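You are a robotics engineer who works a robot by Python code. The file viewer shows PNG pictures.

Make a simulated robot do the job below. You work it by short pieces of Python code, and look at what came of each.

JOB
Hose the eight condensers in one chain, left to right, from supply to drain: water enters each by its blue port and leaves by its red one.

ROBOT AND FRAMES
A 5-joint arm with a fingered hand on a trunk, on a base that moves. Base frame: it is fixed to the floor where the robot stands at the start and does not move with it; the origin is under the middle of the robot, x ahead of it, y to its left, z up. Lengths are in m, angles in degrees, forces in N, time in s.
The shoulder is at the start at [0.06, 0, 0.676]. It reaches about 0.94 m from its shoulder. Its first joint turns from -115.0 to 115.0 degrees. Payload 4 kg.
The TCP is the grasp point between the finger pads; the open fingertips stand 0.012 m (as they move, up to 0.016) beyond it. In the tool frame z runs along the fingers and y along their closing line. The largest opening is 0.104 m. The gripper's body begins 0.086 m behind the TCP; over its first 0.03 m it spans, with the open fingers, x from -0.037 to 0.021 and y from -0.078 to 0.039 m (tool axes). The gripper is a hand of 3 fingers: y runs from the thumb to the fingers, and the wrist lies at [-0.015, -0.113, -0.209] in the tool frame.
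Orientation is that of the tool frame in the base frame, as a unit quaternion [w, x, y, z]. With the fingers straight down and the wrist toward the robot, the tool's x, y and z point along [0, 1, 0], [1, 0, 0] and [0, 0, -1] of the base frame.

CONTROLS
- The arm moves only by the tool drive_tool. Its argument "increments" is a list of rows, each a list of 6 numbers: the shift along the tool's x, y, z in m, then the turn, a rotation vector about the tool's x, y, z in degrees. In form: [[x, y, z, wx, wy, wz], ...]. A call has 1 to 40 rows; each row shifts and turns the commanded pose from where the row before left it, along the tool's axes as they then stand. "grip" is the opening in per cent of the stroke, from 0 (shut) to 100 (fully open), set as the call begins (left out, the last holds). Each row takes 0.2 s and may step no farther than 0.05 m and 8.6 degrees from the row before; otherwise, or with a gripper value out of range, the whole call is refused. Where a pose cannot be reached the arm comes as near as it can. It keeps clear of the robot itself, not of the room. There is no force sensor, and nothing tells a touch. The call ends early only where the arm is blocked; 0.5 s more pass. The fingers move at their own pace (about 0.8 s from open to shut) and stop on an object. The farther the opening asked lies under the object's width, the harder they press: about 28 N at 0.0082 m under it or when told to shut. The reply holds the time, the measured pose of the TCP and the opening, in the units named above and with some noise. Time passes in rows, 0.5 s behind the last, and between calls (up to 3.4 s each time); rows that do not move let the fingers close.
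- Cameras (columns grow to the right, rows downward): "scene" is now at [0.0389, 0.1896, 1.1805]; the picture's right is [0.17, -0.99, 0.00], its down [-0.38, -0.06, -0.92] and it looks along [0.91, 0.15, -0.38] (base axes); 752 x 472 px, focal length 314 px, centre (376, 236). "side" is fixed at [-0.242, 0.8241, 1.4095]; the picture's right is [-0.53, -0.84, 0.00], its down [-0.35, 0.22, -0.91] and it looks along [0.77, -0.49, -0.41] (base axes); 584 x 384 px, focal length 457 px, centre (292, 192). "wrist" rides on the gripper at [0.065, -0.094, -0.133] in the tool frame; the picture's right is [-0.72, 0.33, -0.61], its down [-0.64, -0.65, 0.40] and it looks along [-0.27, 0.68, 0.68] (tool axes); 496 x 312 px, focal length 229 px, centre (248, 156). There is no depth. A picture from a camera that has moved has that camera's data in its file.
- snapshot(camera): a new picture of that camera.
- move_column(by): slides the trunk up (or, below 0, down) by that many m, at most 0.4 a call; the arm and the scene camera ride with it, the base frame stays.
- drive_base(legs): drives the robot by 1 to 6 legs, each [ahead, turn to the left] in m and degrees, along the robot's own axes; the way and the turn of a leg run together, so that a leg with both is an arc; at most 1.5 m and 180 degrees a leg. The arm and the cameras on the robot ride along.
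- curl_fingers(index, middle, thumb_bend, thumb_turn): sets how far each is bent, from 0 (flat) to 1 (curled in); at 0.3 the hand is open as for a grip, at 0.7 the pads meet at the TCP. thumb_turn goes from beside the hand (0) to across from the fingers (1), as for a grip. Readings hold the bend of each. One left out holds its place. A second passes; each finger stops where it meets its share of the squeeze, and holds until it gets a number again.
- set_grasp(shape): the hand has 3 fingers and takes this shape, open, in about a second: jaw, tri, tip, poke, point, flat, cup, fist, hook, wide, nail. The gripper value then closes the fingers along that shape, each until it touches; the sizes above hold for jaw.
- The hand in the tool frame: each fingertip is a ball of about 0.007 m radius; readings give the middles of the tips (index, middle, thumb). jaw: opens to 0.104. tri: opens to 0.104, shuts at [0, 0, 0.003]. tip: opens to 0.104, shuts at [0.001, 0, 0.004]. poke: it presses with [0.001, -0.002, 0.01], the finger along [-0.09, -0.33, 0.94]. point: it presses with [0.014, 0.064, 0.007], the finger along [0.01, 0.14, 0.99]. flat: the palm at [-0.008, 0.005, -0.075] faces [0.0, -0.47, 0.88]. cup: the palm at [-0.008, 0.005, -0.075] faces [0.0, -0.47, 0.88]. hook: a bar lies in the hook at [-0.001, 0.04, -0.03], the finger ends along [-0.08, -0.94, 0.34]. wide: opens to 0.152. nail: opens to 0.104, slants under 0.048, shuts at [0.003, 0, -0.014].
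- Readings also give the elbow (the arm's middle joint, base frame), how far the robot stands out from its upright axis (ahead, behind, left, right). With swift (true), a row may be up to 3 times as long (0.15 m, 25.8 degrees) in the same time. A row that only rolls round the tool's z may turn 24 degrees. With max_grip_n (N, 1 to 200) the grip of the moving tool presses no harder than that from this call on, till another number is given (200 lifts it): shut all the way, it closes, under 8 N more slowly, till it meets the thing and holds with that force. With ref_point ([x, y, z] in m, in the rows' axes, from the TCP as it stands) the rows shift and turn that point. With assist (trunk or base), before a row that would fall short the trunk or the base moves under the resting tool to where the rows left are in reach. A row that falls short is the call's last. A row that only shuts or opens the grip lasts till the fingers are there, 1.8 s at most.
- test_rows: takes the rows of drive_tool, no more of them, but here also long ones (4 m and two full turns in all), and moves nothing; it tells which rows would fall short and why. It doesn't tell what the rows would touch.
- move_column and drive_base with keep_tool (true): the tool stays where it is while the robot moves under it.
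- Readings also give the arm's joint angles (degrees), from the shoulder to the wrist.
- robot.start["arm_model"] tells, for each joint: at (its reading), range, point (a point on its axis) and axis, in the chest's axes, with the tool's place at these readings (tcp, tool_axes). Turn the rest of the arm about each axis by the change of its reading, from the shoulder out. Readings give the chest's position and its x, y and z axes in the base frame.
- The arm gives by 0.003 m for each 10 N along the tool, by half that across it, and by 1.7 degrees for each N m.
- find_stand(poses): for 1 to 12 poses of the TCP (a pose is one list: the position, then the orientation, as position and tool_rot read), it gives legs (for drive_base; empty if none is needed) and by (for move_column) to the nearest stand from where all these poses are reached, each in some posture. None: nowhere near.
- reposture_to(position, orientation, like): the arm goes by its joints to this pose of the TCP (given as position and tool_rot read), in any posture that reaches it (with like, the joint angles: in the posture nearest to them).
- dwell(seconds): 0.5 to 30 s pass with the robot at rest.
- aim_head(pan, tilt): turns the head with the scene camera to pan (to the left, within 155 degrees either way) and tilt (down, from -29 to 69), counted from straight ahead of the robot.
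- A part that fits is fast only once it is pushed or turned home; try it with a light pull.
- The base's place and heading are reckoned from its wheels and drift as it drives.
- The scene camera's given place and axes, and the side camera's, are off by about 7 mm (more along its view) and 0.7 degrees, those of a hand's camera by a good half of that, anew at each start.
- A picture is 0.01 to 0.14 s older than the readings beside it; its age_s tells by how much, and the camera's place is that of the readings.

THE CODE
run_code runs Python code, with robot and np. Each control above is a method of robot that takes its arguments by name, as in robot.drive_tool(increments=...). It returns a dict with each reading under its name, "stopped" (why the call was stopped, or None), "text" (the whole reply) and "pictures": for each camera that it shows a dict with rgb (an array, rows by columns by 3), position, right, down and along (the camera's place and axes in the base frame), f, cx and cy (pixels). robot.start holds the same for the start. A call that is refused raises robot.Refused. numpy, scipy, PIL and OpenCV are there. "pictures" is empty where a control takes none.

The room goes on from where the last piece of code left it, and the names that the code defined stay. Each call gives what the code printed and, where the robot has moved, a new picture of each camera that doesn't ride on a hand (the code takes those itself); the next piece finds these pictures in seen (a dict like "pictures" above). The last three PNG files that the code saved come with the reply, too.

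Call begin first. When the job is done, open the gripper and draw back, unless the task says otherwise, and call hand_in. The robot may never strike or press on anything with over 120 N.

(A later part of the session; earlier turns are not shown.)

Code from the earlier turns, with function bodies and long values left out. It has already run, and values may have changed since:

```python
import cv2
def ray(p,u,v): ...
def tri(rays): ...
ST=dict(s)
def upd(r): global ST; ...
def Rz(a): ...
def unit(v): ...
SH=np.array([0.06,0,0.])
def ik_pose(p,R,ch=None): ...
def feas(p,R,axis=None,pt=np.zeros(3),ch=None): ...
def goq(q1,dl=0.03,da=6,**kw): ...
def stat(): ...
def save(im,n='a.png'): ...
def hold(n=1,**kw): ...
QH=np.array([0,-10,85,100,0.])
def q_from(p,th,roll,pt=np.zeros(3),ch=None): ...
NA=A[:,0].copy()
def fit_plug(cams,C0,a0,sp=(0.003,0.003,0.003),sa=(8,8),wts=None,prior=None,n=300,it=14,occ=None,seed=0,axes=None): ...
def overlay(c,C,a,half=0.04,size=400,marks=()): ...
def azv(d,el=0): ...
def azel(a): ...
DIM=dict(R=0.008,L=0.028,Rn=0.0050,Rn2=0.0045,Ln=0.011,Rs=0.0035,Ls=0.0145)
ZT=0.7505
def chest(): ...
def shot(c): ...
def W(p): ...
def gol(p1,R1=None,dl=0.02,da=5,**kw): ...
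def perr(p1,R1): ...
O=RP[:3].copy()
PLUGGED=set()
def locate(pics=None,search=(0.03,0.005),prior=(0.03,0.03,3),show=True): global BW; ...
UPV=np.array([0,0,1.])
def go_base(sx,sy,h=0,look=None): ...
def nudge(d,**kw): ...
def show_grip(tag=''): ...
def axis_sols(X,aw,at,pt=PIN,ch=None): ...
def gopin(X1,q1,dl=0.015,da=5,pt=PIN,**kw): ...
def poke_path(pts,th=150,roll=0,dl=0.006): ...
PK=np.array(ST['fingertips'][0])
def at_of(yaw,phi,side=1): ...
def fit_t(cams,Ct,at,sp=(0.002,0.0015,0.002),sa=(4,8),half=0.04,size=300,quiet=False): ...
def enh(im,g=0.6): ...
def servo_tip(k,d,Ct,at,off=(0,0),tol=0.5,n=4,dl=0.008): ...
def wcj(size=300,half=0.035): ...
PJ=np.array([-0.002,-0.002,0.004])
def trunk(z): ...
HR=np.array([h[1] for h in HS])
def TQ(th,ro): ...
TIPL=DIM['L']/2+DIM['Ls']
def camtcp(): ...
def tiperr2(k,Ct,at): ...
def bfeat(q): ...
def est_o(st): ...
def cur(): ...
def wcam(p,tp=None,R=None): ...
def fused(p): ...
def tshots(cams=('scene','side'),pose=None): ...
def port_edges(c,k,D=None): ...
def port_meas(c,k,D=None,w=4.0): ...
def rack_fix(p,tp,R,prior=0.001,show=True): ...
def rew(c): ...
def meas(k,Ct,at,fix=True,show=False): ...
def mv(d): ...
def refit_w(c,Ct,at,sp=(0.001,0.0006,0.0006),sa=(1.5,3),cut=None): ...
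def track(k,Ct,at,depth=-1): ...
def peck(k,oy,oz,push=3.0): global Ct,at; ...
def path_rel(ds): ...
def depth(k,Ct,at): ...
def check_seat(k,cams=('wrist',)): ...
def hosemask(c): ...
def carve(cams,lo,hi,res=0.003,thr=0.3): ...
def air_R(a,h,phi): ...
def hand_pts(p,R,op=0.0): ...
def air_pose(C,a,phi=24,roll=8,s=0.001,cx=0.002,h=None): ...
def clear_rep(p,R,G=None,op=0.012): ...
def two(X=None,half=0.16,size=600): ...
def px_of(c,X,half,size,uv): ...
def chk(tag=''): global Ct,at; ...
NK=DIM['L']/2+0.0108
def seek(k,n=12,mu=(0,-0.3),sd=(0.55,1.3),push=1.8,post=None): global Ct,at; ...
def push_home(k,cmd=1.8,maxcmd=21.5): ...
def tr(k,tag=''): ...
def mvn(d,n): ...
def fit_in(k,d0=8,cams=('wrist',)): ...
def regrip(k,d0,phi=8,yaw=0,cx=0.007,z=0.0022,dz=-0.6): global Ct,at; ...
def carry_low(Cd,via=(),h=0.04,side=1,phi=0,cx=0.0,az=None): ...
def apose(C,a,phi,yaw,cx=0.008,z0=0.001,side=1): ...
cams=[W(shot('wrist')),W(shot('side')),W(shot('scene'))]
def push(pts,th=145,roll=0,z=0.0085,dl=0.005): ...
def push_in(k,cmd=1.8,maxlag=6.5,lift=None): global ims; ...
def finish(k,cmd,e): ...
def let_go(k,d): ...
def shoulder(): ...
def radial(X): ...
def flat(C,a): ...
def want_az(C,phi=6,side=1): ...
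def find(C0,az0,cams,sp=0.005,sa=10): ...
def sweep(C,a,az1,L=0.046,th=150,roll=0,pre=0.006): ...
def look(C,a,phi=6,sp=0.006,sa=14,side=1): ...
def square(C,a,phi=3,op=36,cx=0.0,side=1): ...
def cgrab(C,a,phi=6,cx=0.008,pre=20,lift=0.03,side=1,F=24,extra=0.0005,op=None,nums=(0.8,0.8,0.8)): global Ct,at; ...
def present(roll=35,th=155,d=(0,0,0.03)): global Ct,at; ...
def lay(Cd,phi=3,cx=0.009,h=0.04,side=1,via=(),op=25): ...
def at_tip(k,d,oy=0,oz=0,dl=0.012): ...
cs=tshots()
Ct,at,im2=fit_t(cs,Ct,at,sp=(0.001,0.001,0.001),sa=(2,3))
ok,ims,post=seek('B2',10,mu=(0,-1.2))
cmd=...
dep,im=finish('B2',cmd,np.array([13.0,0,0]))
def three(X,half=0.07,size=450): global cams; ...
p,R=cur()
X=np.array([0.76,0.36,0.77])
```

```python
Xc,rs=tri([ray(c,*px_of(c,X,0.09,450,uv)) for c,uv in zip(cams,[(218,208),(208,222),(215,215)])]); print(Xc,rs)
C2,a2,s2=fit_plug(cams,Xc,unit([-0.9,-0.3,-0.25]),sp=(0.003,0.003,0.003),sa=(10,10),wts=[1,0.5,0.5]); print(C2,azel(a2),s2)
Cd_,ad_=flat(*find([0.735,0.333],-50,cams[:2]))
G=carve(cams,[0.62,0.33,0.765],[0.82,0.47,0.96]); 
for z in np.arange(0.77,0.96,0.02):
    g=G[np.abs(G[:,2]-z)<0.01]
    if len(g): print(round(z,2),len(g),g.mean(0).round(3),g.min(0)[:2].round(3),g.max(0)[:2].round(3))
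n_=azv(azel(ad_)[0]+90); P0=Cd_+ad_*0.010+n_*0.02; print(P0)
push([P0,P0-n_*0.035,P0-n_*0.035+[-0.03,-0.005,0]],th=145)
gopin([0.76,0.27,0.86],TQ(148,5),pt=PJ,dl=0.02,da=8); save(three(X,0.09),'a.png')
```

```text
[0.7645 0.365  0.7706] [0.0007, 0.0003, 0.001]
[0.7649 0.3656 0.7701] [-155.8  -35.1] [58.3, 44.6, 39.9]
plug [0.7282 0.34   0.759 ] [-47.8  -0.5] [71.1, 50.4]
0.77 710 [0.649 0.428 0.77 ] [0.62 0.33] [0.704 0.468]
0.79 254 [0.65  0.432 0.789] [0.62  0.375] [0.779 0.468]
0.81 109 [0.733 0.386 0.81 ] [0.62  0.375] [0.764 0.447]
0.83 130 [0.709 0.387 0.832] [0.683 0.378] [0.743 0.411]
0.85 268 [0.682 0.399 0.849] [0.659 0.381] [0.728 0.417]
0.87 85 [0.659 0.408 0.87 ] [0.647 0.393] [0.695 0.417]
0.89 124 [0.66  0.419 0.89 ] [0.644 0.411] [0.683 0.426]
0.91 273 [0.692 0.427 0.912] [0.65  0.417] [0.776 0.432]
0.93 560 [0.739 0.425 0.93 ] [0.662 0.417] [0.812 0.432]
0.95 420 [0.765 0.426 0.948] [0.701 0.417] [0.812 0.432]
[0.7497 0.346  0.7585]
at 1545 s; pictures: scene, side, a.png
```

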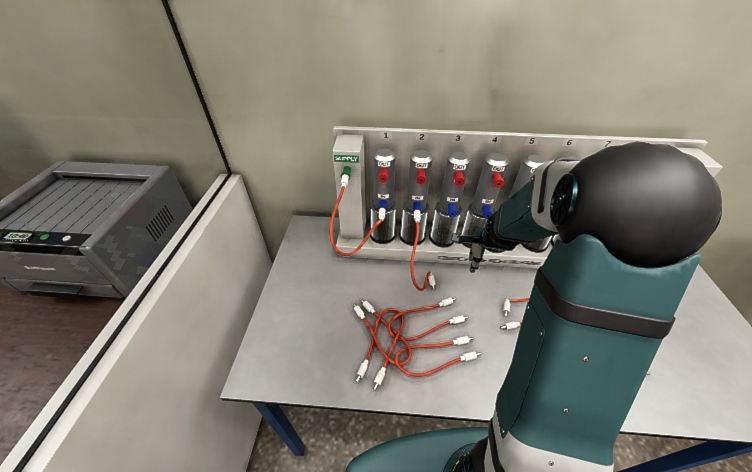

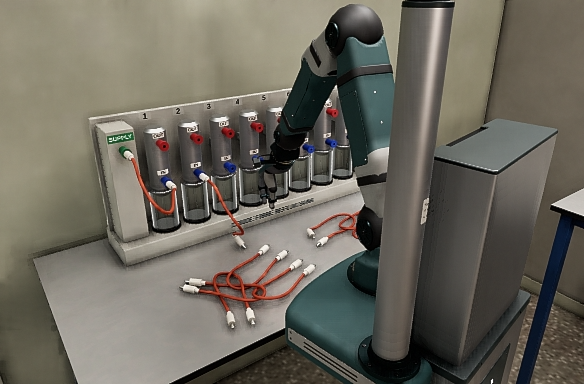

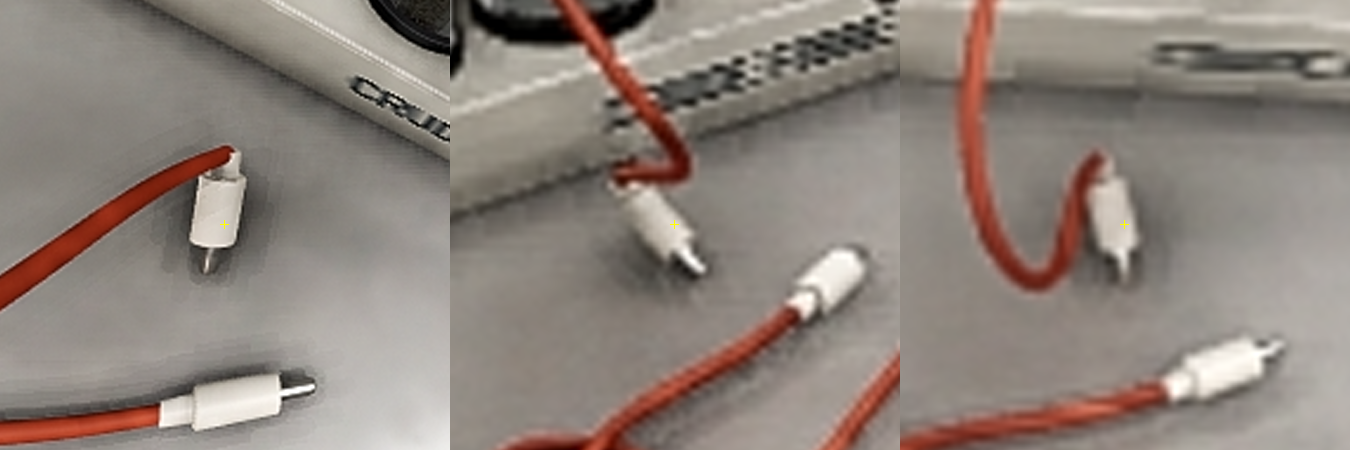

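```python
upd(robot.set_grasp(shape='poke'))
P0=np.array([0.705,0.335,0.80]); q,x=q_from(P0,150,-40,PK); gopin(P0,q,pt=PK,dl=0.015,da=8)
poke_path([[0.71,0.41,0.795]],150,-40,0.008); t1=two([0.75,0.42,0.84],0.16,400)
poke_path([[0.725,0.47,0.785]],150,-40,0.008); t2=two([0.75,0.42,0.84],0.16,400)
poke_path([[0.68,0.43,0.80],[0.64,0.36,0.84]],150,-40,0.012); hold(3); t3=two([0.75,0.42,0.84],0.16,400)
save(np.vstack([t1,t2,t3]),'a.png')
```

```text
at 1557 s; pictures: scene, side, a.png
```

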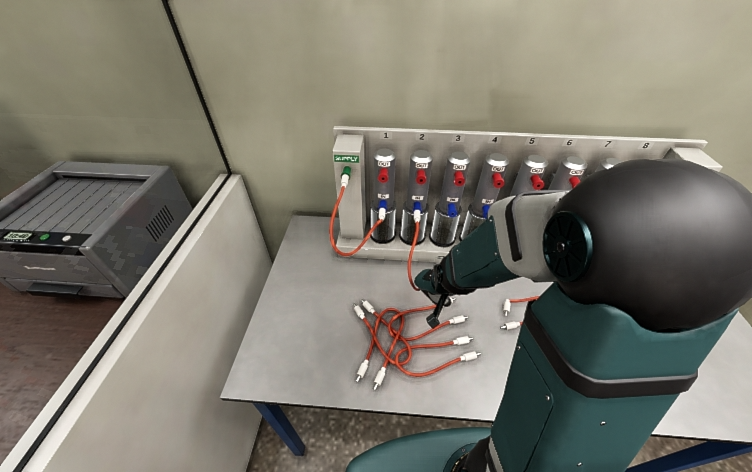

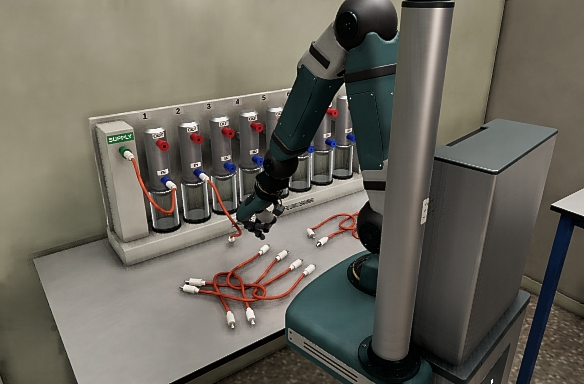

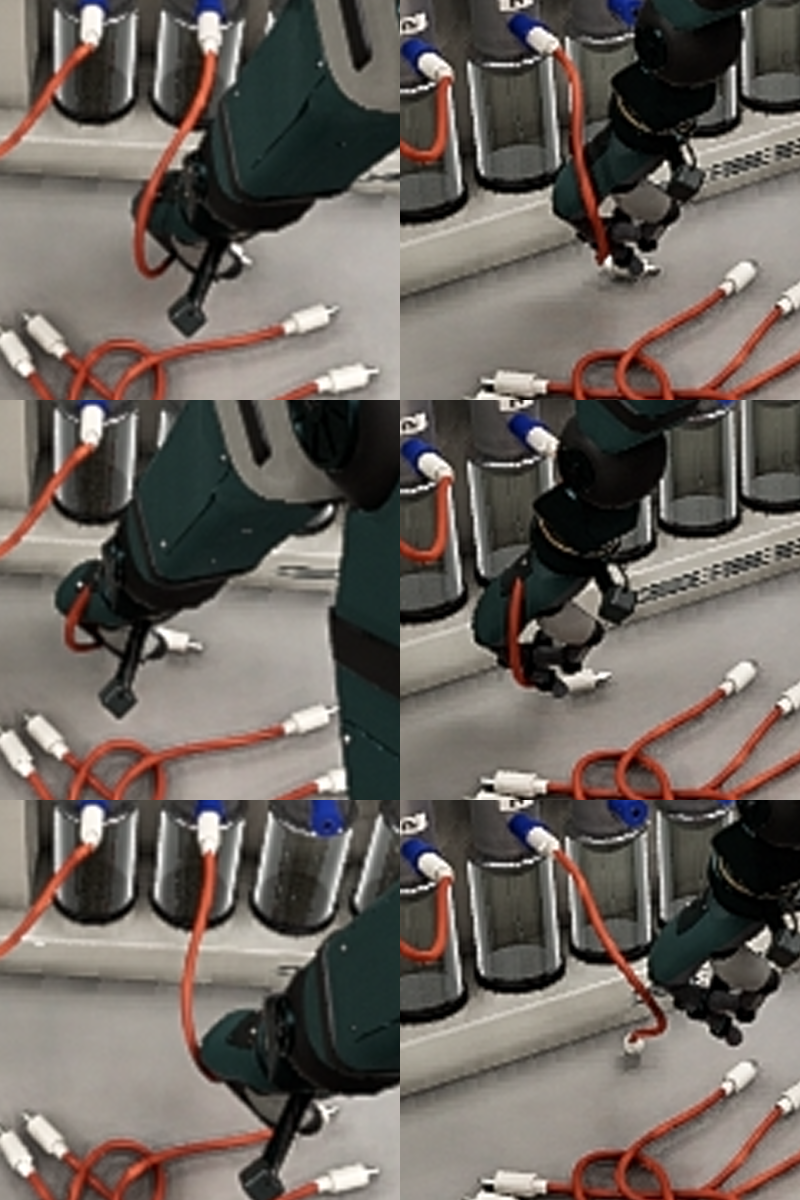

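```python
upd(robot.set_grasp(shape='jaw')); hold(1,grip=25)
gopin([0.68,0.29,0.86],TQ(150,-10),pt=PJ,dl=0.02,da=8); gopin([0.76,0.28,0.85],TQ(148,5),pt=PJ,dl=0.02,da=8); hold(2)
X=np.array([0.775,0.38,0.77]); save(three(X,0.07),'a.png')
```

```text
at 1564 s; pictures: scene, side, a.png
```

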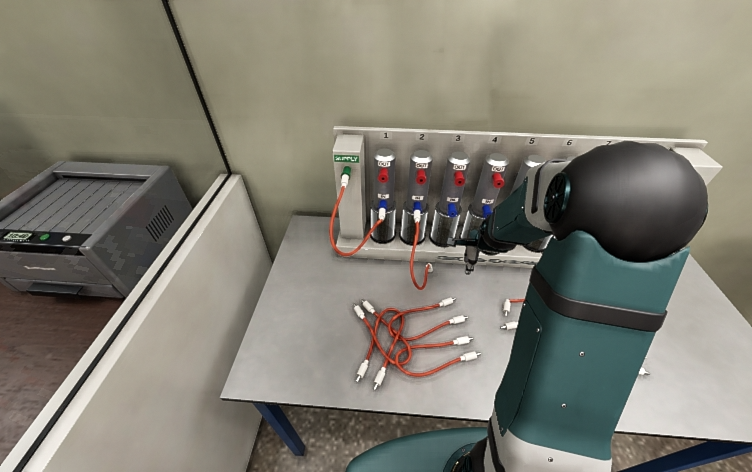

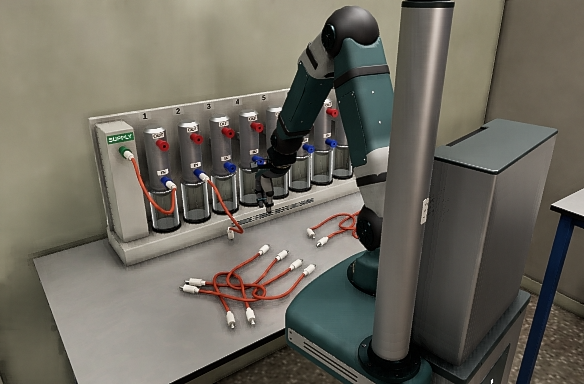

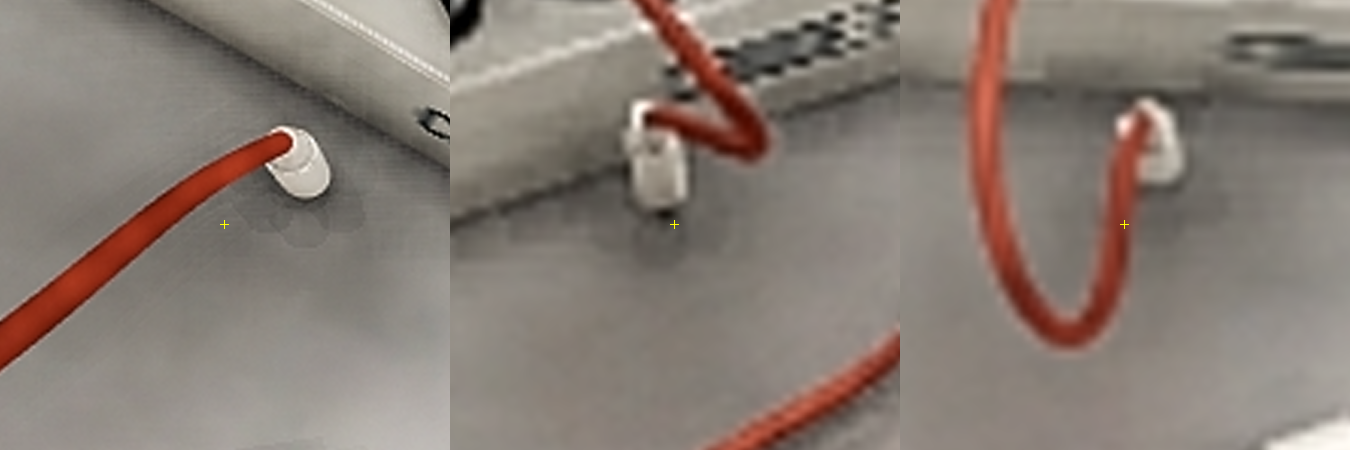

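```python
Xc,rs=tri([ray(c,*px_of(c,X,0.07,450,uv)) for c,uv in zip(cams,[(303,170),(208,172),(256,148)])]); print(Xc,rs)
C,a,s2=fit_plug(cams,Xc,unit([0.2,-0.2,-1]),sp=(0.003,0.003,0.003),sa=(10,10),wts=[1,0.5,0.5],axes=np.array([1.,0,0])); print(C,azel(a),s2,'tip',C+a*TIPL)
save(np.hstack([overlay(c,C,a,0.04,300) for c in cams]),'a.png')
G=carve(cams,[0.62,0.33,0.785],[0.80,0.47,0.96]); G=G[np.linalg.norm(G-C,axis=1)>0.02]; print(len(G))
for x in np.arange(0.64,0.80,0.02):
    g=G[(np.abs(G[:,0]-x)<0.01)&(G[:,2]<0.885)]
    if len(g): print(round(x,2),len(g),g.mean(0).round(3))
def ch_at(sx,sy,h=0,z=None):
    Cc=Rz(h); z=chest()[0][2] if z is None else z
    return np.array([sx,sy,z])-Cc@SH,Cc
def options(C,a,G,stands,sides=(1,-1),phis=(4,10),yaws=(0,8),cxs={1:0.009,-1:0.004},show=12,zmin=-0.002):
    out=[]
    for sx,sy in stands:
        ch=ch_at(sx,sy,np.degrees(np.arctan2(C[1]-sy,C[0]-sx)))
        for side in sides:
            for phi in phis:
                for yaw in yaws:
                    at_=at_of(yaw,phi,side); pt=np.array([0,-0.0005,0.004])+at_*cxs[side]
                    for p,R,q,m in axis_sols(C,a,at_,pt,ch):
                        if m<2: continue
                        Hh=hand_pts(p,R,0.010); tb=(Hh[:,2]-HR-ZT); tbw=tb[53:].min(); rk=-((Hh-O)@NA+HR).max()
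                        hs=(np.linalg.norm(Hh[:,None]-G[None],axis=-1)-HR[:,None]).min()
                        out.append((min(tb.min()+0.01,tbw-0.015,rk+0.005,hs+0.005),(sx,sy),side,phi,yaw,q.round(0),'table %.0f body %.0f rack %.0f hose %.0f'%(tb.min()*1e3,tbw*1e3,rk*1e3,hs*1e3)))
    out.sort(key=lambda o:-o[0])
    for o in out[:show]: print('%.0f'%(o[0]*1e3),*o[1:])
    return out
out=options(C,a,G[::3],[(0.25,y) for y in (-0.1,0.05,0.2,0.55)],phis=(5,12,20))
```

```text
[0.8046 0.3714 0.7723] [0.0006, 0.0004, 0.0007]
[0.8026 0.3728 0.7759] [-36.8 -66.3] [54.4, 40.9, 27.4] tip [0.8116 0.366  0.7502]
2165
0.64 6 [0.636 0.433 0.802]
0.66 154 [0.662 0.41  0.87 ]
0.68 201 [0.679 0.405 0.855]
0.7 96 [0.699 0.392 0.843]
0.72 81 [0.721 0.387 0.834]
0.74 77 [0.74  0.386 0.827]
0.76 48 [0.759 0.384 0.818]
0.78 24 [0.778 0.381 0.806]
0.8 2 [0.791 0.378 0.798]
13 (0.25, 0.05) -1 20 8 [  4.  57. 112. -69.  62.] table 14 body 28 rack 12 hose 16
9 (0.25, -0.1) -1 20 0 [  3.  63.  94. -56.  54.] table 12 body 31 rack 4 hose 19
7 (0.25, -0.1) -1 20 8 [  3.  61.  94. -49.  60.] table 15 body 41 rack 2 hose 16
3 (0.25, -0.1) -1 12 8 [  3.  65.  93. -59.  66.] table 15 body 18 rack 4 hose 17
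-2 (0.25, 0.05) -1 20 0 [  3.  60. 111. -75.  56.] table 11 body 13 rack 14 hose 19
-7 (0.25, -0.1) 1 20 8 [  -4.   59.   95.  -45. -109.] table 2 body 8 rack 35 hose 16
-8 (0.25, 0.2) -1 20 8 [  4.  59. 122. -85.  65.] table 7 body 7 rack 22 hose 17
-15 (0.25, -0.1) -1 12 0 [  3.  67.  92. -66.  60.] table 0 body 0 rack 5 hose 19
-17 (0.25, 0.05) -1 12 8 [  4.  62. 110. -78.  67.] table -2 body -2 rack 14 hose 17
-21 (0.25, 0.05) 1 20 8 [  -4.   55.  113.  -64. -108.] table -6 body -6 rack 37 hose 15
-25 (0.25, 0.2) -1 20 0 [  4.  62. 120. -92.  59.] table -10 body -10 rack 22 hose 19
-26 (0.25, -0.1) -1 5 8 [  3.  69.  91. -67.  70.] table -11 body -11 rack 4 hose 17
at 1564 s; pictures: a.png
```

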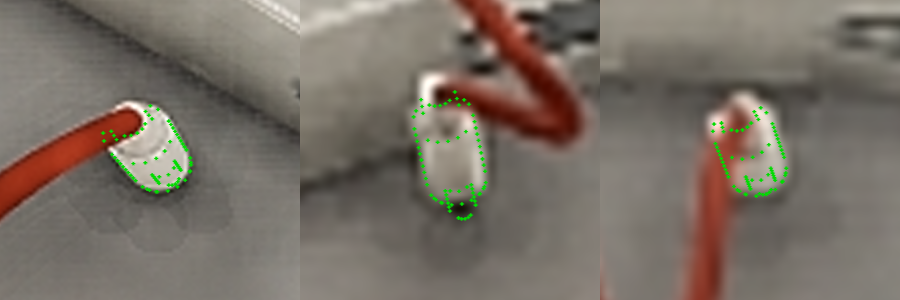

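```python
def dirv(az,el): return azv(az)*np.cos(np.radians(el))+UPV*np.sin(np.radians(el))
N0=C-a*NK; print(N0)
for az,el in [(-156,-35),(-156,-50),(-130,-35),(-130,-50),(-105,-35),(180,-45),(150,-35)]:
    a_=dirv(az,el); N=np.array([N0[0]-0.005,N0[1],ZT+0.003+0.0527*np.sin(np.radians(-el))]); C_=N+a_*NK
    w=np.clip(1-np.linalg.norm(G-N0,axis=1)/0.2,0,1)[:,None]; G_=G+w*(N-N0); G_=G_[np.linalg.norm(G_-N,axis=1)>0.012]
    print('---',az,el); _=options(C_,a_,G_[::4],[(0.25,y) for y in (-0.05,0.1,0.3,0.55)],phis=(5,),yaws=(0,8),show=4)
```

```text
[0.7947 0.3787 0.7985]
--- -156 -35
7 (0.25, -0.05) 1 5 8 [ -3.  53.  78.  22. -79.] table 5 body 64 rack 55 hose 2
7 (0.25, -0.05) 1 5 0 [ -3.  51.  82.  15. -73.] table 6 body 66 rack 53 hose 2
4 (0.25, -0.05) -1 5 0 [ 3. 49. 93.  7. 97.] table -3 body 44 rack 33 hose -1
3 (0.25, 0.1) -1 5 0 [  4.  40. 110.  -1.  87.] table -1 body 50 rack 37 hose -2
--- -156 -50
9 (0.25, -0.05) -1 5 0 [  3.  49. 101. -17.  94.] table 3 body 39 rack 30 hose 4
8 (0.25, 0.1) -1 5 0 [  4.  41. 118. -25.  87.] table 5 body 46 rack 35 hose 3
6 (0.25, -0.05) -1 5 8 [  3.  48.  99.  -9. 101.] table 2 body 38 rack 33 hose 1
5 (0.25, 0.1) -1 5 8 [  4.  40. 116. -18.  93.] table 3 body 45 rack 39 hose -0
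--- -130 -35
11 (0.25, -0.05) -1 5 0 [ 3. 49. 90.  9. 74.] table 1 body 57 rack 15 hose 6
10 (0.25, 0.1) -1 5 0 [  4.  40. 109.  -3.  65.] table 2 body 63 rack 21 hose 5
9 (0.25, 0.3) -1 5 0 [  4.  35. 124. -20.  50.] table 6 body 71 rack 29 hose 4
8 (0.25, -0.05) -1 5 8 [ 3. 50. 86. 17. 81.] table -0 body 55 rack 16 hose 3
--- -130 -50
15 (0.25, -0.05) -1 5 0 [  3.  49. 100. -15.  77.] table 7 body 54 rack 19 hose 10
14 (0.25, 0.1) -1 5 0 [  4.  41. 118. -28.  70.] table 9 body 59 rack 25 hose 9
11 (0.25, -0.05) -1 5 8 [ 3. 48. 98. -8. 84.] table 5 body 52 rack 21 hose 6
11 (0.25, 0.3) -1 5 0 [  4.  39. 131. -46.  59.] table 13 body 65 rack 39 hose 6
--- -105 -35
18 (0.25, 0.1) -1 5 0 [  3.  41. 113. -17.  46.] table 8 body 73 rack 13 hose 13
15 (0.25, 0.1) -1 5 8 [  4.  40. 109.  -7.  52.] table 5 body 70 rack 11 hose 10
10 (0.25, -0.05) -1 5 0 [ 3. 49. 91.  1. 55.] table 5 body 69 rack 5 hose 14
9 (0.25, 0.3) -1 5 8 [  4.  38. 128. -38.  41.] table 10 body 74 rack 26 hose 4
--- 180 -45
4 (0.25, -0.05) -1 5 0 [  3.  50. 102. -19. 112.] table -5 body 23 rack 42 hose -1
3 (0.25, 0.1) 1 5 0 [ -2.  39. 112. -16. -66.] table 14 body 73 rack 46 hose -2
3 (0.25, -0.05) 1 5 8 [ -2.  49.  91.  -3. -65.] table 14 body 74 rack 50 hose -2
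2 (0.25, 0.1) -1 5 0 [  3.  41. 118. -23. 104.] table -0 body 32 rack 47 hose -3
--- 150 -35
10 (0.25, -0.05) 1 5 8 [ -1.  49.  94. -14. -42.] table 15 body 82 rack 43 hose 5
8 (0.25, -0.05) 1 5 0 [ -0.  49.  98. -26. -36.] table 12 body 68 rack 43 hose 3
-1 (0.25, 0.1) 1 5 0 [ -1.  40. 112. -21. -42.] table 15 body 83 rack 41 hose -6
-2 (0.25, 0.3) -1 5 0 [  3.  36. 128. -20. 116.] table -7 body 27 rack 55 hose -7
at 1564 s; pictures: none, as the robot has not moved
```

```python
gopin([0.66,0.24,1.0],TQ(160,0),pt=PJ,dl=0.03,da=8); goq(QH+[20,0,0,0,0],dl=0.04,da=8); goq(QH,dl=0.04,da=8)
go_base(0.275,0.16,12,look=[0.8,0.35,0.9]); trunk(1.08); locate(search=(0.005,)); stat()
```

```text
locate n [18] shift mm/deg [-0.98  2.45 -0.25] med px 0.06
locate n [18] shift mm/deg [-0.01 -0.17  0.01] med px 0.05
shoulder [0.2746 0.1609 1.0217] [ 0.2159  0.1482 12.2212]
locate n [11] shift mm/deg [ 0.31 -0.11  0.01] med px 0.05
t 1580.0 p [0.5624 0.237  1.3103] q [ 0.  -9.9 85.  99.9 -0.1] gap 0.0256 chest [0.2147, 0.1426, 1.0797] base [0.217, 0.1439, 14.2]
at 1580 s; pictures: scene, side
```

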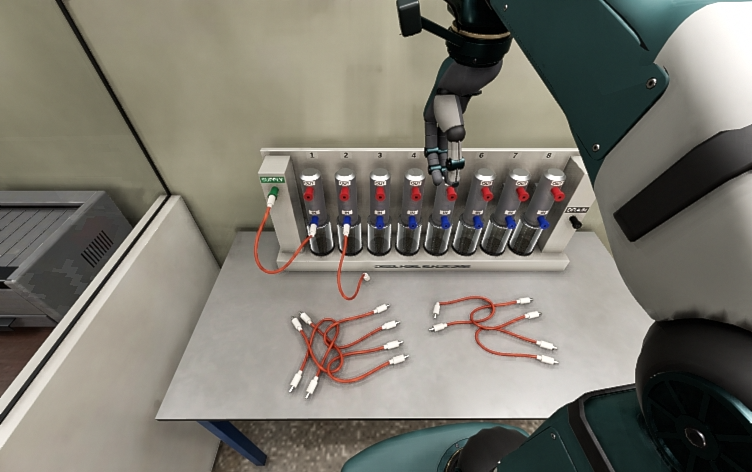

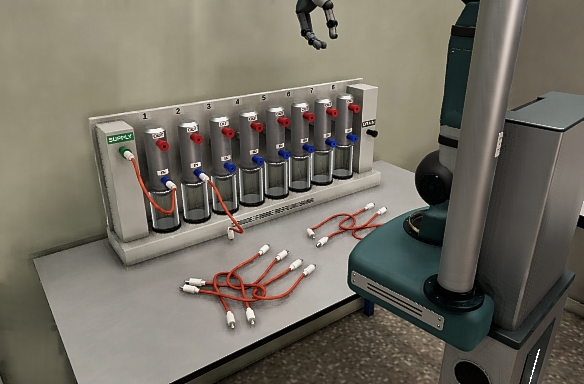

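```python
hold(1,grip=60); hold(3); T=np.array(ST['fingertips']); print(T); PF=(T[0]+T[1])/2
def fgo(X,th=143,roll=0,pt=None,dl=0.008):
    gopin(np.array(X,float),TQ(th,roll),pt=pt,dl=dl,da=6)
S0=np.array([0.8265,0.3765,ZT+0.018])
gopin(S0+[-0.06,-0.06,0.12],TQ(143,0),pt=PF,dl=0.03,da=8); fgo(S0+[0,0,0.06],pt=PF,dl=0.012); hold(1); i0=wcj(400,0.07)
fgo(S0,pt=PF); i1=wcj(400,0.07)
S1=S0+azv(-140)*0.052; fgo(S1,pt=PF,dl=0.006); i2=wcj(400,0.07)
fgo(S1+[0.004,0.002,0.05],pt=PF); fgo(S1+[0.01,-0.05,0.08],pt=PF,dl=0.015); hold(2)
save(np.hstack([i0,i1,i2]),'b.png')
X=np.array([0.785,0.36,0.77]); save(three(X,0.07),'a.png')
```

```text
[[ 0.0057  0.0382  0.004 ]
 [-0.0106  0.0385  0.0042]
 [ 0.0004 -0.0398  0.0033]]
at 1597 s; pictures: scene, side, b.png, a.png
```

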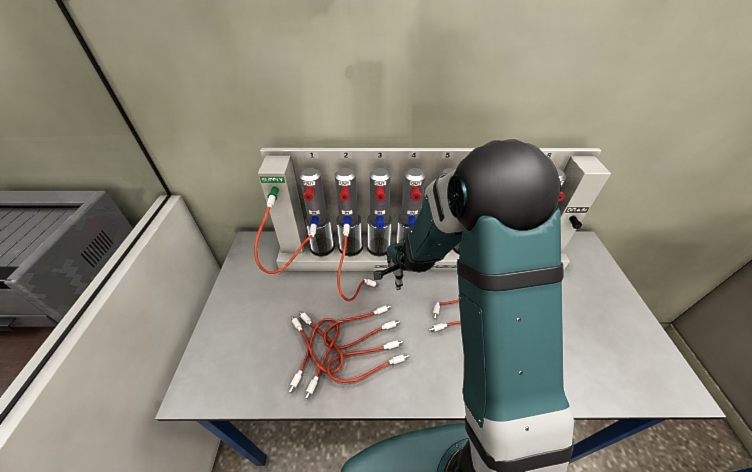

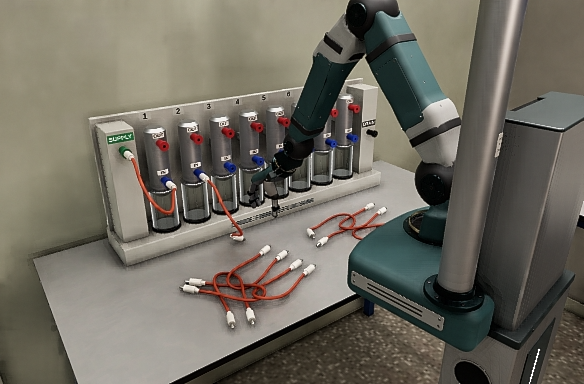

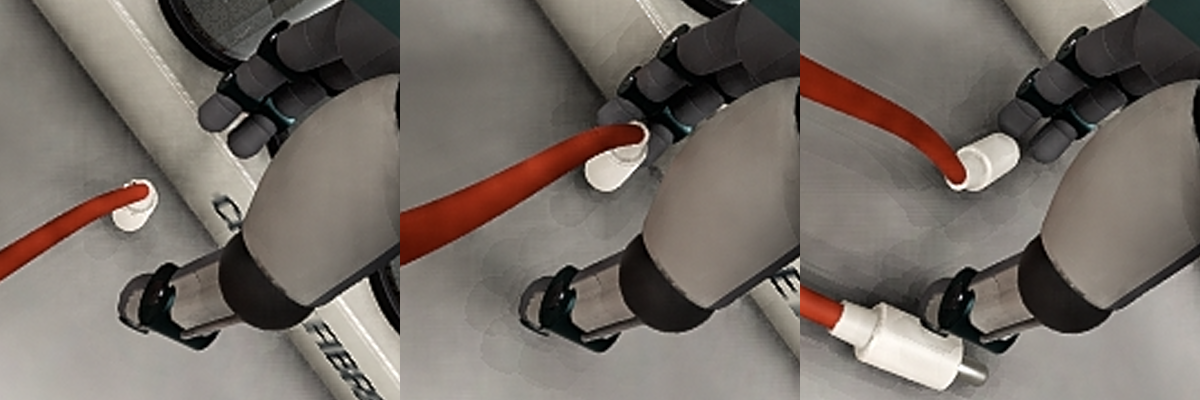

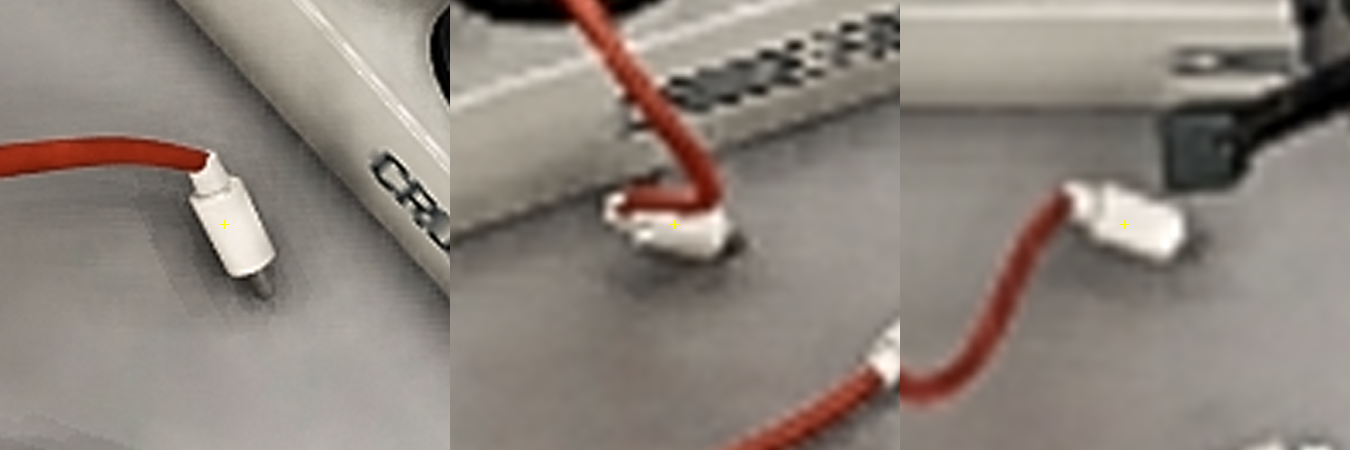

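```python
Xc,rs=tri([ray(c,*px_of(c,X,0.07,450,uv)) for c,uv in zip(cams,[(232,228),(230,232),(240,225)])]); print(Xc,rs)
C,a,s2=fit_plug(cams,Xc,dirv(-100,-30),sp=(0.003,0.003,0.003),sa=(10,10),wts=[1,0.5,0.5]); print(C,azel(a),s2,'tip',C+a*TIPL)
save(np.hstack([overlay(c,C,a,0.04,300) for c in cams]),'a.png')
G=carve(cams,[0.62,0.33,0.775],[0.80,0.47,0.96]); G=G[np.linalg.norm(G-C,axis=1)>0.024]; print(len(G))
sh=shoulder(); out=options(C,a,G[::3],[(sh[0],sh[1])],sides=(-1,),phis=(0,5,10),yaws=(-8,0,8))
```

```text
[0.7888 0.357  0.7652] [0.0017, 0.0005, 0.0014]
[0.7891 0.3585 0.7672] [-76.4 -36.5] [62.0, 30.6, 56.6] tip [0.7944 0.3365 0.7505]
1878
14 (np.float64(0.27509296553367624), np.float64(0.16072522117470836)) -1 10 8 [  3.  54. 124. -60.  35.] table 4 body 71 rack 23 hose 17
12 (np.float64(0.27509296553367624), np.float64(0.16072522117470836)) -1 5 8 [  3.  58. 124. -72.  39.] table 2 body 56 rack 28 hose 18
11 (np.float64(0.27509296553367624), np.float64(0.16072522117470836)) -1 0 8 [  4.  63. 122. -82.  43.] table 1 body 36 rack 32 hose 18
10 (np.float64(0.27509296553367624), np.float64(0.16072522117470836)) -1 10 0 [  3.  58. 124. -72.  30.] table 0 body 59 rack 27 hose 20
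9 (np.float64(0.27509296553367624), np.float64(0.16072522117470836)) -1 5 0 [  3.  63. 122. -83.  34.] table -1 body 39 rack 32 hose 21
7 (np.float64(0.27509296553367624), np.float64(0.16072522117470836)) -1 10 -8 [  3.  63. 123. -84.  24.] table -3 body 42 rack 33 hose 22
1 (np.float64(0.27509296553367624), np.float64(0.16072522117470836)) -1 5 -8 [  3.  68. 120. -93.  27.] table -4 body 16 rack 34 hose 21
-1 (np.float64(0.27509296553367624), np.float64(0.16072522117470836)) -1 0 0 [  3.  68. 120. -93.  37.] table -3 body 14 rack 34 hose 22
-29 (np.float64(0.27509296553367624), np.float64(0.16072522117470836)) -1 0 -8 [   3.   73.  117. -102.   30.] table -14 body -14 rack 35 hose 15
at 1597 s; pictures: a.png
```

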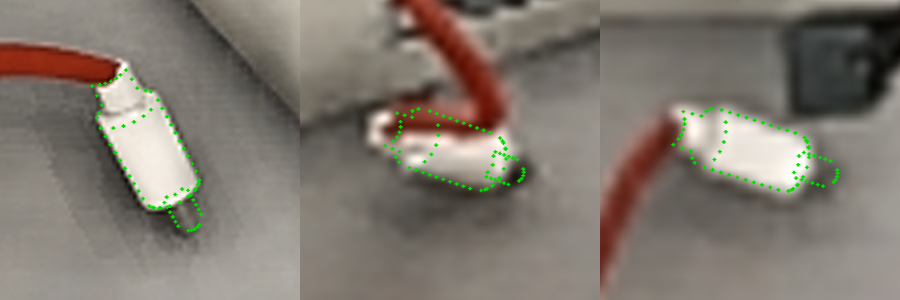

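```python
def fit_lean(cams,Xc,starts,wts=(1,0.6,0.6)):
    pr=lambda C,a: 0.5*(((C+a*TIPL)[:,2]-ZT-0.0032*np.sqrt(1-a[:,2]**2))/0.001)**2
    R_=[fit_plug(cams,Xc,dirv(*s),sp=(0.002,0.002,0.002),sa=(7,7),wts=list(wts[:len(cams)]),prior=pr,seed=i) for i,s in enumerate(starts)]
    for r in R_: print(r[0].round(4),azel(r[1]),r[2])
    return max(R_,key=lambda r:np.dot(r[2],wts[:len(cams)]))
C,a,s2=fit_lean(cams,Xc,[(-95,-25),(-85,-30),(-105,-22),(-92,-32)])
save(np.hstack([overlay(c,C,a,0.04,300) for c in cams]),'a.png')
out=options(C,a,G[::3],[(round(sh[0],3),round(sh[1],3))],sides=(-1,),phis=(0,5,10),yaws=(-8,0,8))
```

```text
[0.7884 0.3581 0.768 ] [-79.7 -34.5] [60.3, 31.1, 56.3]
[0.7884 0.3581 0.7681] [-79.1 -34.8] [60.3, 31.3, 56.2]
[0.7884 0.358  0.7681] [-79.7 -34.4] [60.2, 31.0, 56.3]
[0.7884 0.3581 0.768 ] [-79.1 -34.8] [60.3, 31.3, 56.3]
16 (np.float64(0.275), np.float64(0.161)) -1 10 8 [  3.  51. 123. -52.  34.] table 6 body 76 rack 20 hose 16
14 (np.float64(0.275), np.float64(0.161)) -1 5 8 [  3.  55. 124. -64.  38.] table 4 body 68 rack 25 hose 17
12 (np.float64(0.275), np.float64(0.161)) -1 10 0 [  3.  55. 124. -65.  29.] table 2 body 69 rack 25 hose 19
12 (np.float64(0.275), np.float64(0.161)) -1 0 8 [  3.  60. 123. -76.  41.] table 2 body 49 rack 30 hose 18
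11 (np.float64(0.275), np.float64(0.161)) -1 5 0 [  3.  60. 124. -76.  32.] table 1 body 52 rack 30 hose 20
9 (np.float64(0.275), np.float64(0.161)) -1 10 -8 [  3.  60. 124. -77.  23.] table -1 body 54 rack 31 hose 22
9 (np.float64(0.275), np.float64(0.161)) -1 0 0 [  3.  65. 122. -87.  35.] table -1 body 32 rack 34 hose 21
7 (np.float64(0.275), np.float64(0.161)) -1 5 -8 [  3.  65. 122. -88.  26.] table -3 body 34 rack 34 hose 22
-11 (np.float64(0.275), np.float64(0.161)) -1 0 -8 [  3.  70. 119. -97.  29.] table -4 body 4 rack 35 hose 21
at 1597 s; pictures: a.png
```

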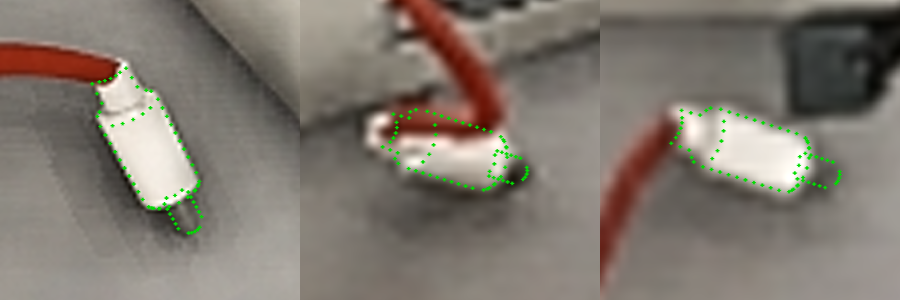

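```python
upd(robot.dwell(seconds=2)); locate(search=(0.005,)); im=three(X,0.07)
C,a,s2=fit_lean(cams,Xc,[(-95,-20),(-85,-30),(-100,-15)])
save(np.vstack([np.hstack([overlay(c,C,a,0.04,400) for c in cams]),np.hstack([enh(overlay(c,C,None,0.04,400),0.8) for c in cams])]),'a.png')
tp,R=fused(shot('wrist')); print((rack_fix(shot('wrist'),tp,R,0.002,True)-tp)*1000)
```

```text
locate n [6] shift mm/deg [-0.06 -0.17  0.03] med px 0.07
[0.7883 0.3583 0.7679] [-80.  -33.8] [59.6, 31.0, 54.5]
[0.7884 0.3583 0.7678] [-79.3 -34.5] [60.2, 31.0, 54.8]
[0.7881 0.3583 0.7682] [-79.4 -34.6] [60.3, 31.3, 54.9]
rack_fix 26 shift [ 2.87 -0.6  -0.74] med px 0.27
[ 2.8971 -0.4269 -0.7381]
at 1599 s; pictures: scene, side, a.png
```

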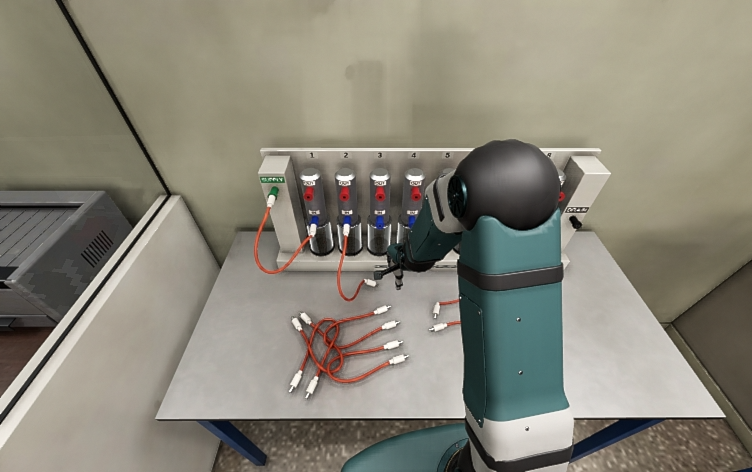

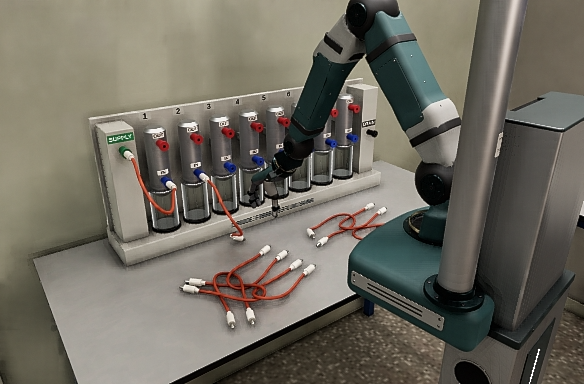

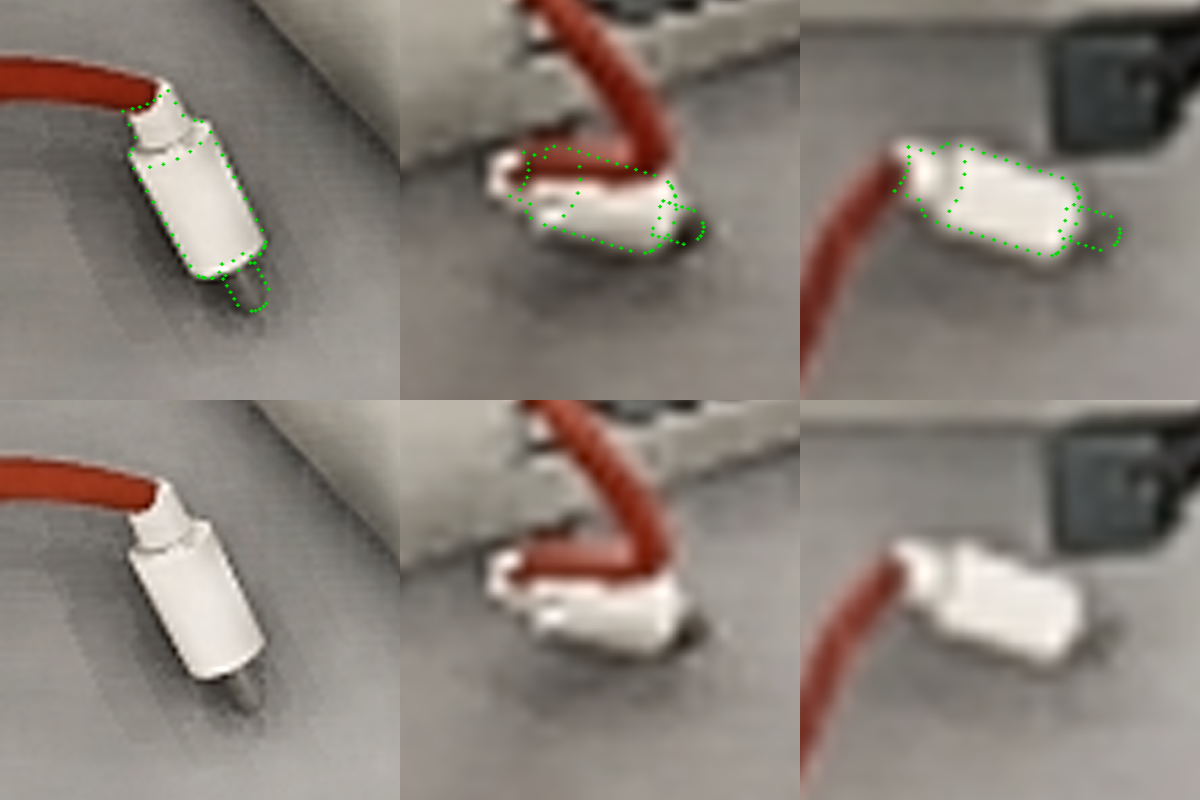

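```python
w1=cams[0]
hold(1,grip=28)
gopin([0.765,0.315,0.80],TQ(125,25),pt=PJ,dl=0.012,da=6); hold(2); w2=W(shot('wrist'))
C,a,s2=fit_lean([w1,w2],Xc,[(-90,-22),(-85,-30),(-80,-26)],wts=(1,1))
save(np.hstack([overlay(c,C,a,0.04,400) for c in (w1,w2,cams[1])]),'a.png')
out=options(C,a,G[::3],[(round(sh[0],3),round(sh[1],3))],sides=(-1,),phis=(0,5,10),yaws=(0,8))
```

```text
[0.788  0.3578 0.7677] [-81.7 -35. ] [54.1, 57.8]
[0.7879 0.3577 0.7678] [-81.2 -35.5] [53.5, 59.1]
[0.7878 0.3577 0.7679] [-81.2 -35.5] [53.5, 58.8]
17 (np.float64(0.275), np.float64(0.161)) -1 10 8 [  3.  50. 123. -49.  35.] table 7 body 75 rack 19 hose 16
15 (np.float64(0.275), np.float64(0.161)) -1 5 8 [  3.  54. 124. -61.  39.] table 5 body 69 rack 24 hose 17
13 (np.float64(0.275), np.float64(0.161)) -1 10 0 [  3.  54. 124. -62.  30.] table 3 body 72 rack 24 hose 19
13 (np.float64(0.275), np.float64(0.161)) -1 0 8 [  4.  59. 124. -72.  42.] table 3 body 54 rack 29 hose 17
11 (np.float64(0.275), np.float64(0.161)) -1 5 0 [  3.  58. 124. -73.  33.] table 1 body 57 rack 29 hose 20
10 (np.float64(0.275), np.float64(0.161)) -1 0 0 [  3.  63. 122. -84.  36.] table -0 body 37 rack 34 hose 20
at 1602 s; pictures: scene, side, a.png
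```

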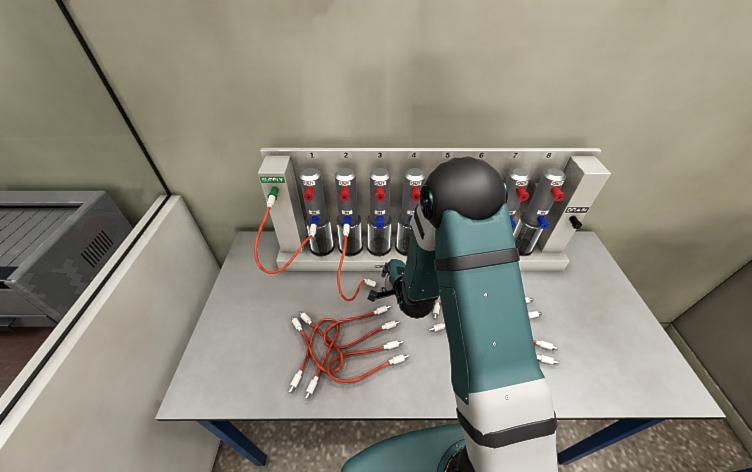

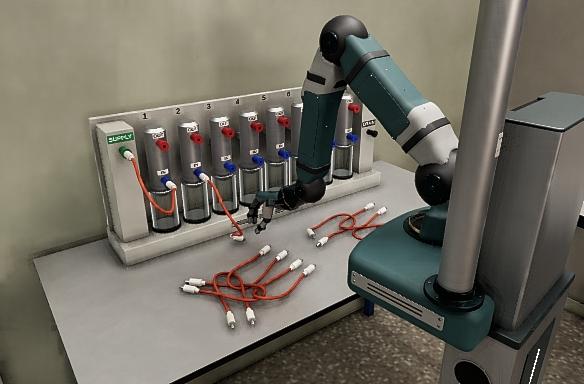

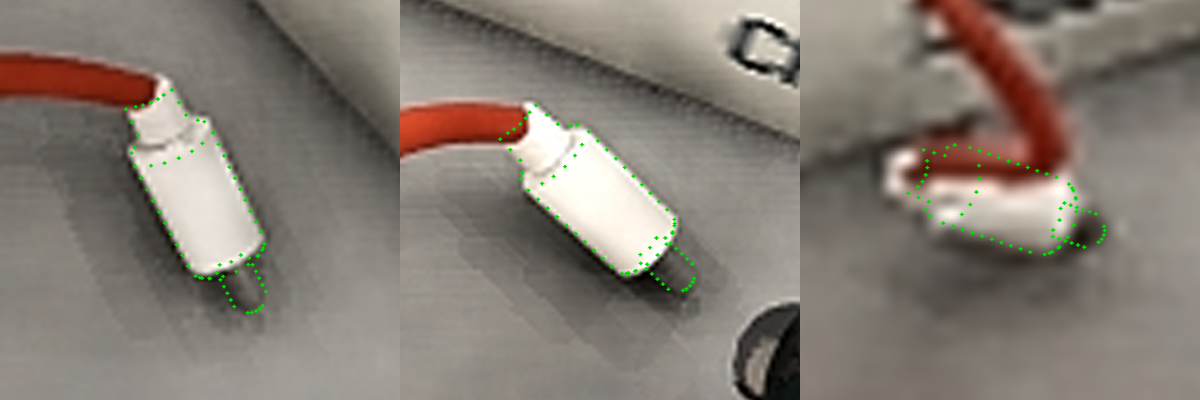

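```python
R_=[fit_plug([w1,w2],C+a*dx,dirv(*s),sp=(0.002,0.002,0.002),sa=(4,4),seed=i) for i,(s,dx) in enumerate([((-88,-22),-0.001),((-85,-27),-0.001),((-90,-17),0),((-82,-33),0)])]
for r in R_: print(r[0].round(4),azel(r[1]),r[2],'tip h %.1f'%(((r[0]+r[1]*TIPL)[2]-ZT)*1000))
save(np.vstack([np.hstack([overlay(c,r[0],r[1],0.04,350) for c in (w1,w2,cams[1])]) for r in R_[::2]]),'a.png'); print(DIM)
```

```text
[0.7886 0.3578 0.7669] [-81.8 -34.4] [53.2, 58.8] tip h 0.6
[0.789  0.3579 0.7667] [-81.  -34.5] [54.7, 57.2] tip h 0.3
[0.7891 0.3579 0.7665] [-81.7 -34.4] [55.4, 57.2] tip h 0.1
[0.7895 0.3576 0.7658] [-77.8 -36.2] [51.0, 60.6] tip h -1.2
{'R': 0.0079, 'L': 0.0277, 'Rn': 0.0048, 'Rn2': 0.0045, 'Ln': 0.0108, 'Rs': 0.00355, 'Ls': 0.0142, 'Rt': 0.0022, 'Lc': 0.0015}
at 1602 s; pictures: a.png
```

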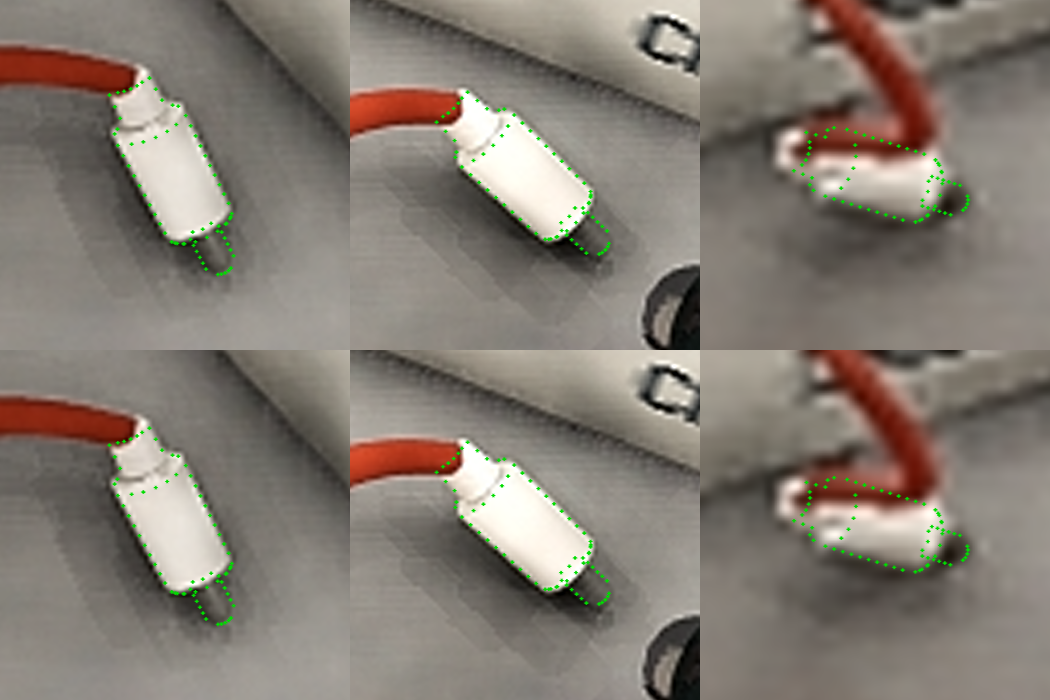

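```python
C=np.array([0.7882,0.3578,0.7674]); a=dirv(-81.5,-35)
pg,Rg,qg,m=apose(C,a,6,5,0.004,0.0035,side=-1); print(qg.round(0),m,clear_rep(pg,Rg,G))
pp,Rp=feas(pg-Rg[:,2]*0.03,Rg); qp=ik_pose(pp,Rp)[0]; print(qp.round(0),clear_rep(pp,Rp,G))
hold(1,grip=27); gopin(pp+Rp@PJ,qp,pt=PJ,dl=0.012,da=6); hold(1); w3=W(shot('wrist'))
C1,a1,s=fit_plug([w2,w3],C,a,sp=(0.001,0.001,0.001),sa=(3,3)); print(C1.round(4),azel(a1),s); ims=[overlay(w3,C1,a1,0.04,300)]
gol(pg,Rg,dl=0.007); hold(1); e=perr(pg,Rg)[0]; print(e)
if np.abs(e).max()>0.7: nudge(-e/1000*0.8); print(perr(pg,Rg)[0])
ims.append(overlay(W(shot('wrist')),C,a,0.04,300))
hold(1,max_grip_n=24)
upd(robot.curl_fingers(index=0.76,middle=0.76,thumb_bend=0.76)); show_grip('curl'); ims.append(overlay(W(shot('wrist')),C,a,0.04,300))
tp,R=cur(); Ct=R.T@(C-tp); at=R.T@a
if ST['finger_gap']>0.003: gol(cur()[0]+[-0.005,0,0.025],dl=0.007); hold(1); show_grip('up'); ims.append(wcj())
save(np.hstack(ims),'a.png')
```

```text
[ -6.  54. 124. -62.  36.] 23.08895730946699 table 3 rack 22 hose 19
[ -4.  50. 129. -62.  35.] table 26 rack 35 hose 24
[0.7871 0.357  0.7684] [-77.4 -37.2] [63.1, 35.6]
[ 0.3215 -0.1882 -0.4963]
curl gap 0.011 [[6.9, 13.2, 3.8], [-11.9, 9.9, -0.1], [3.4, -12.5, 4.5]] [0.67, 0.7, 0.69, 1.0]
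up gap 0.011 [[6.9, 13.2, 3.8], [-11.9, 9.9, -0.1], [4.5, -12.8, 4.3]] [0.67, 0.7, 0.68, 1.0]
at 1609 s; pictures: scene, side, a.png
```

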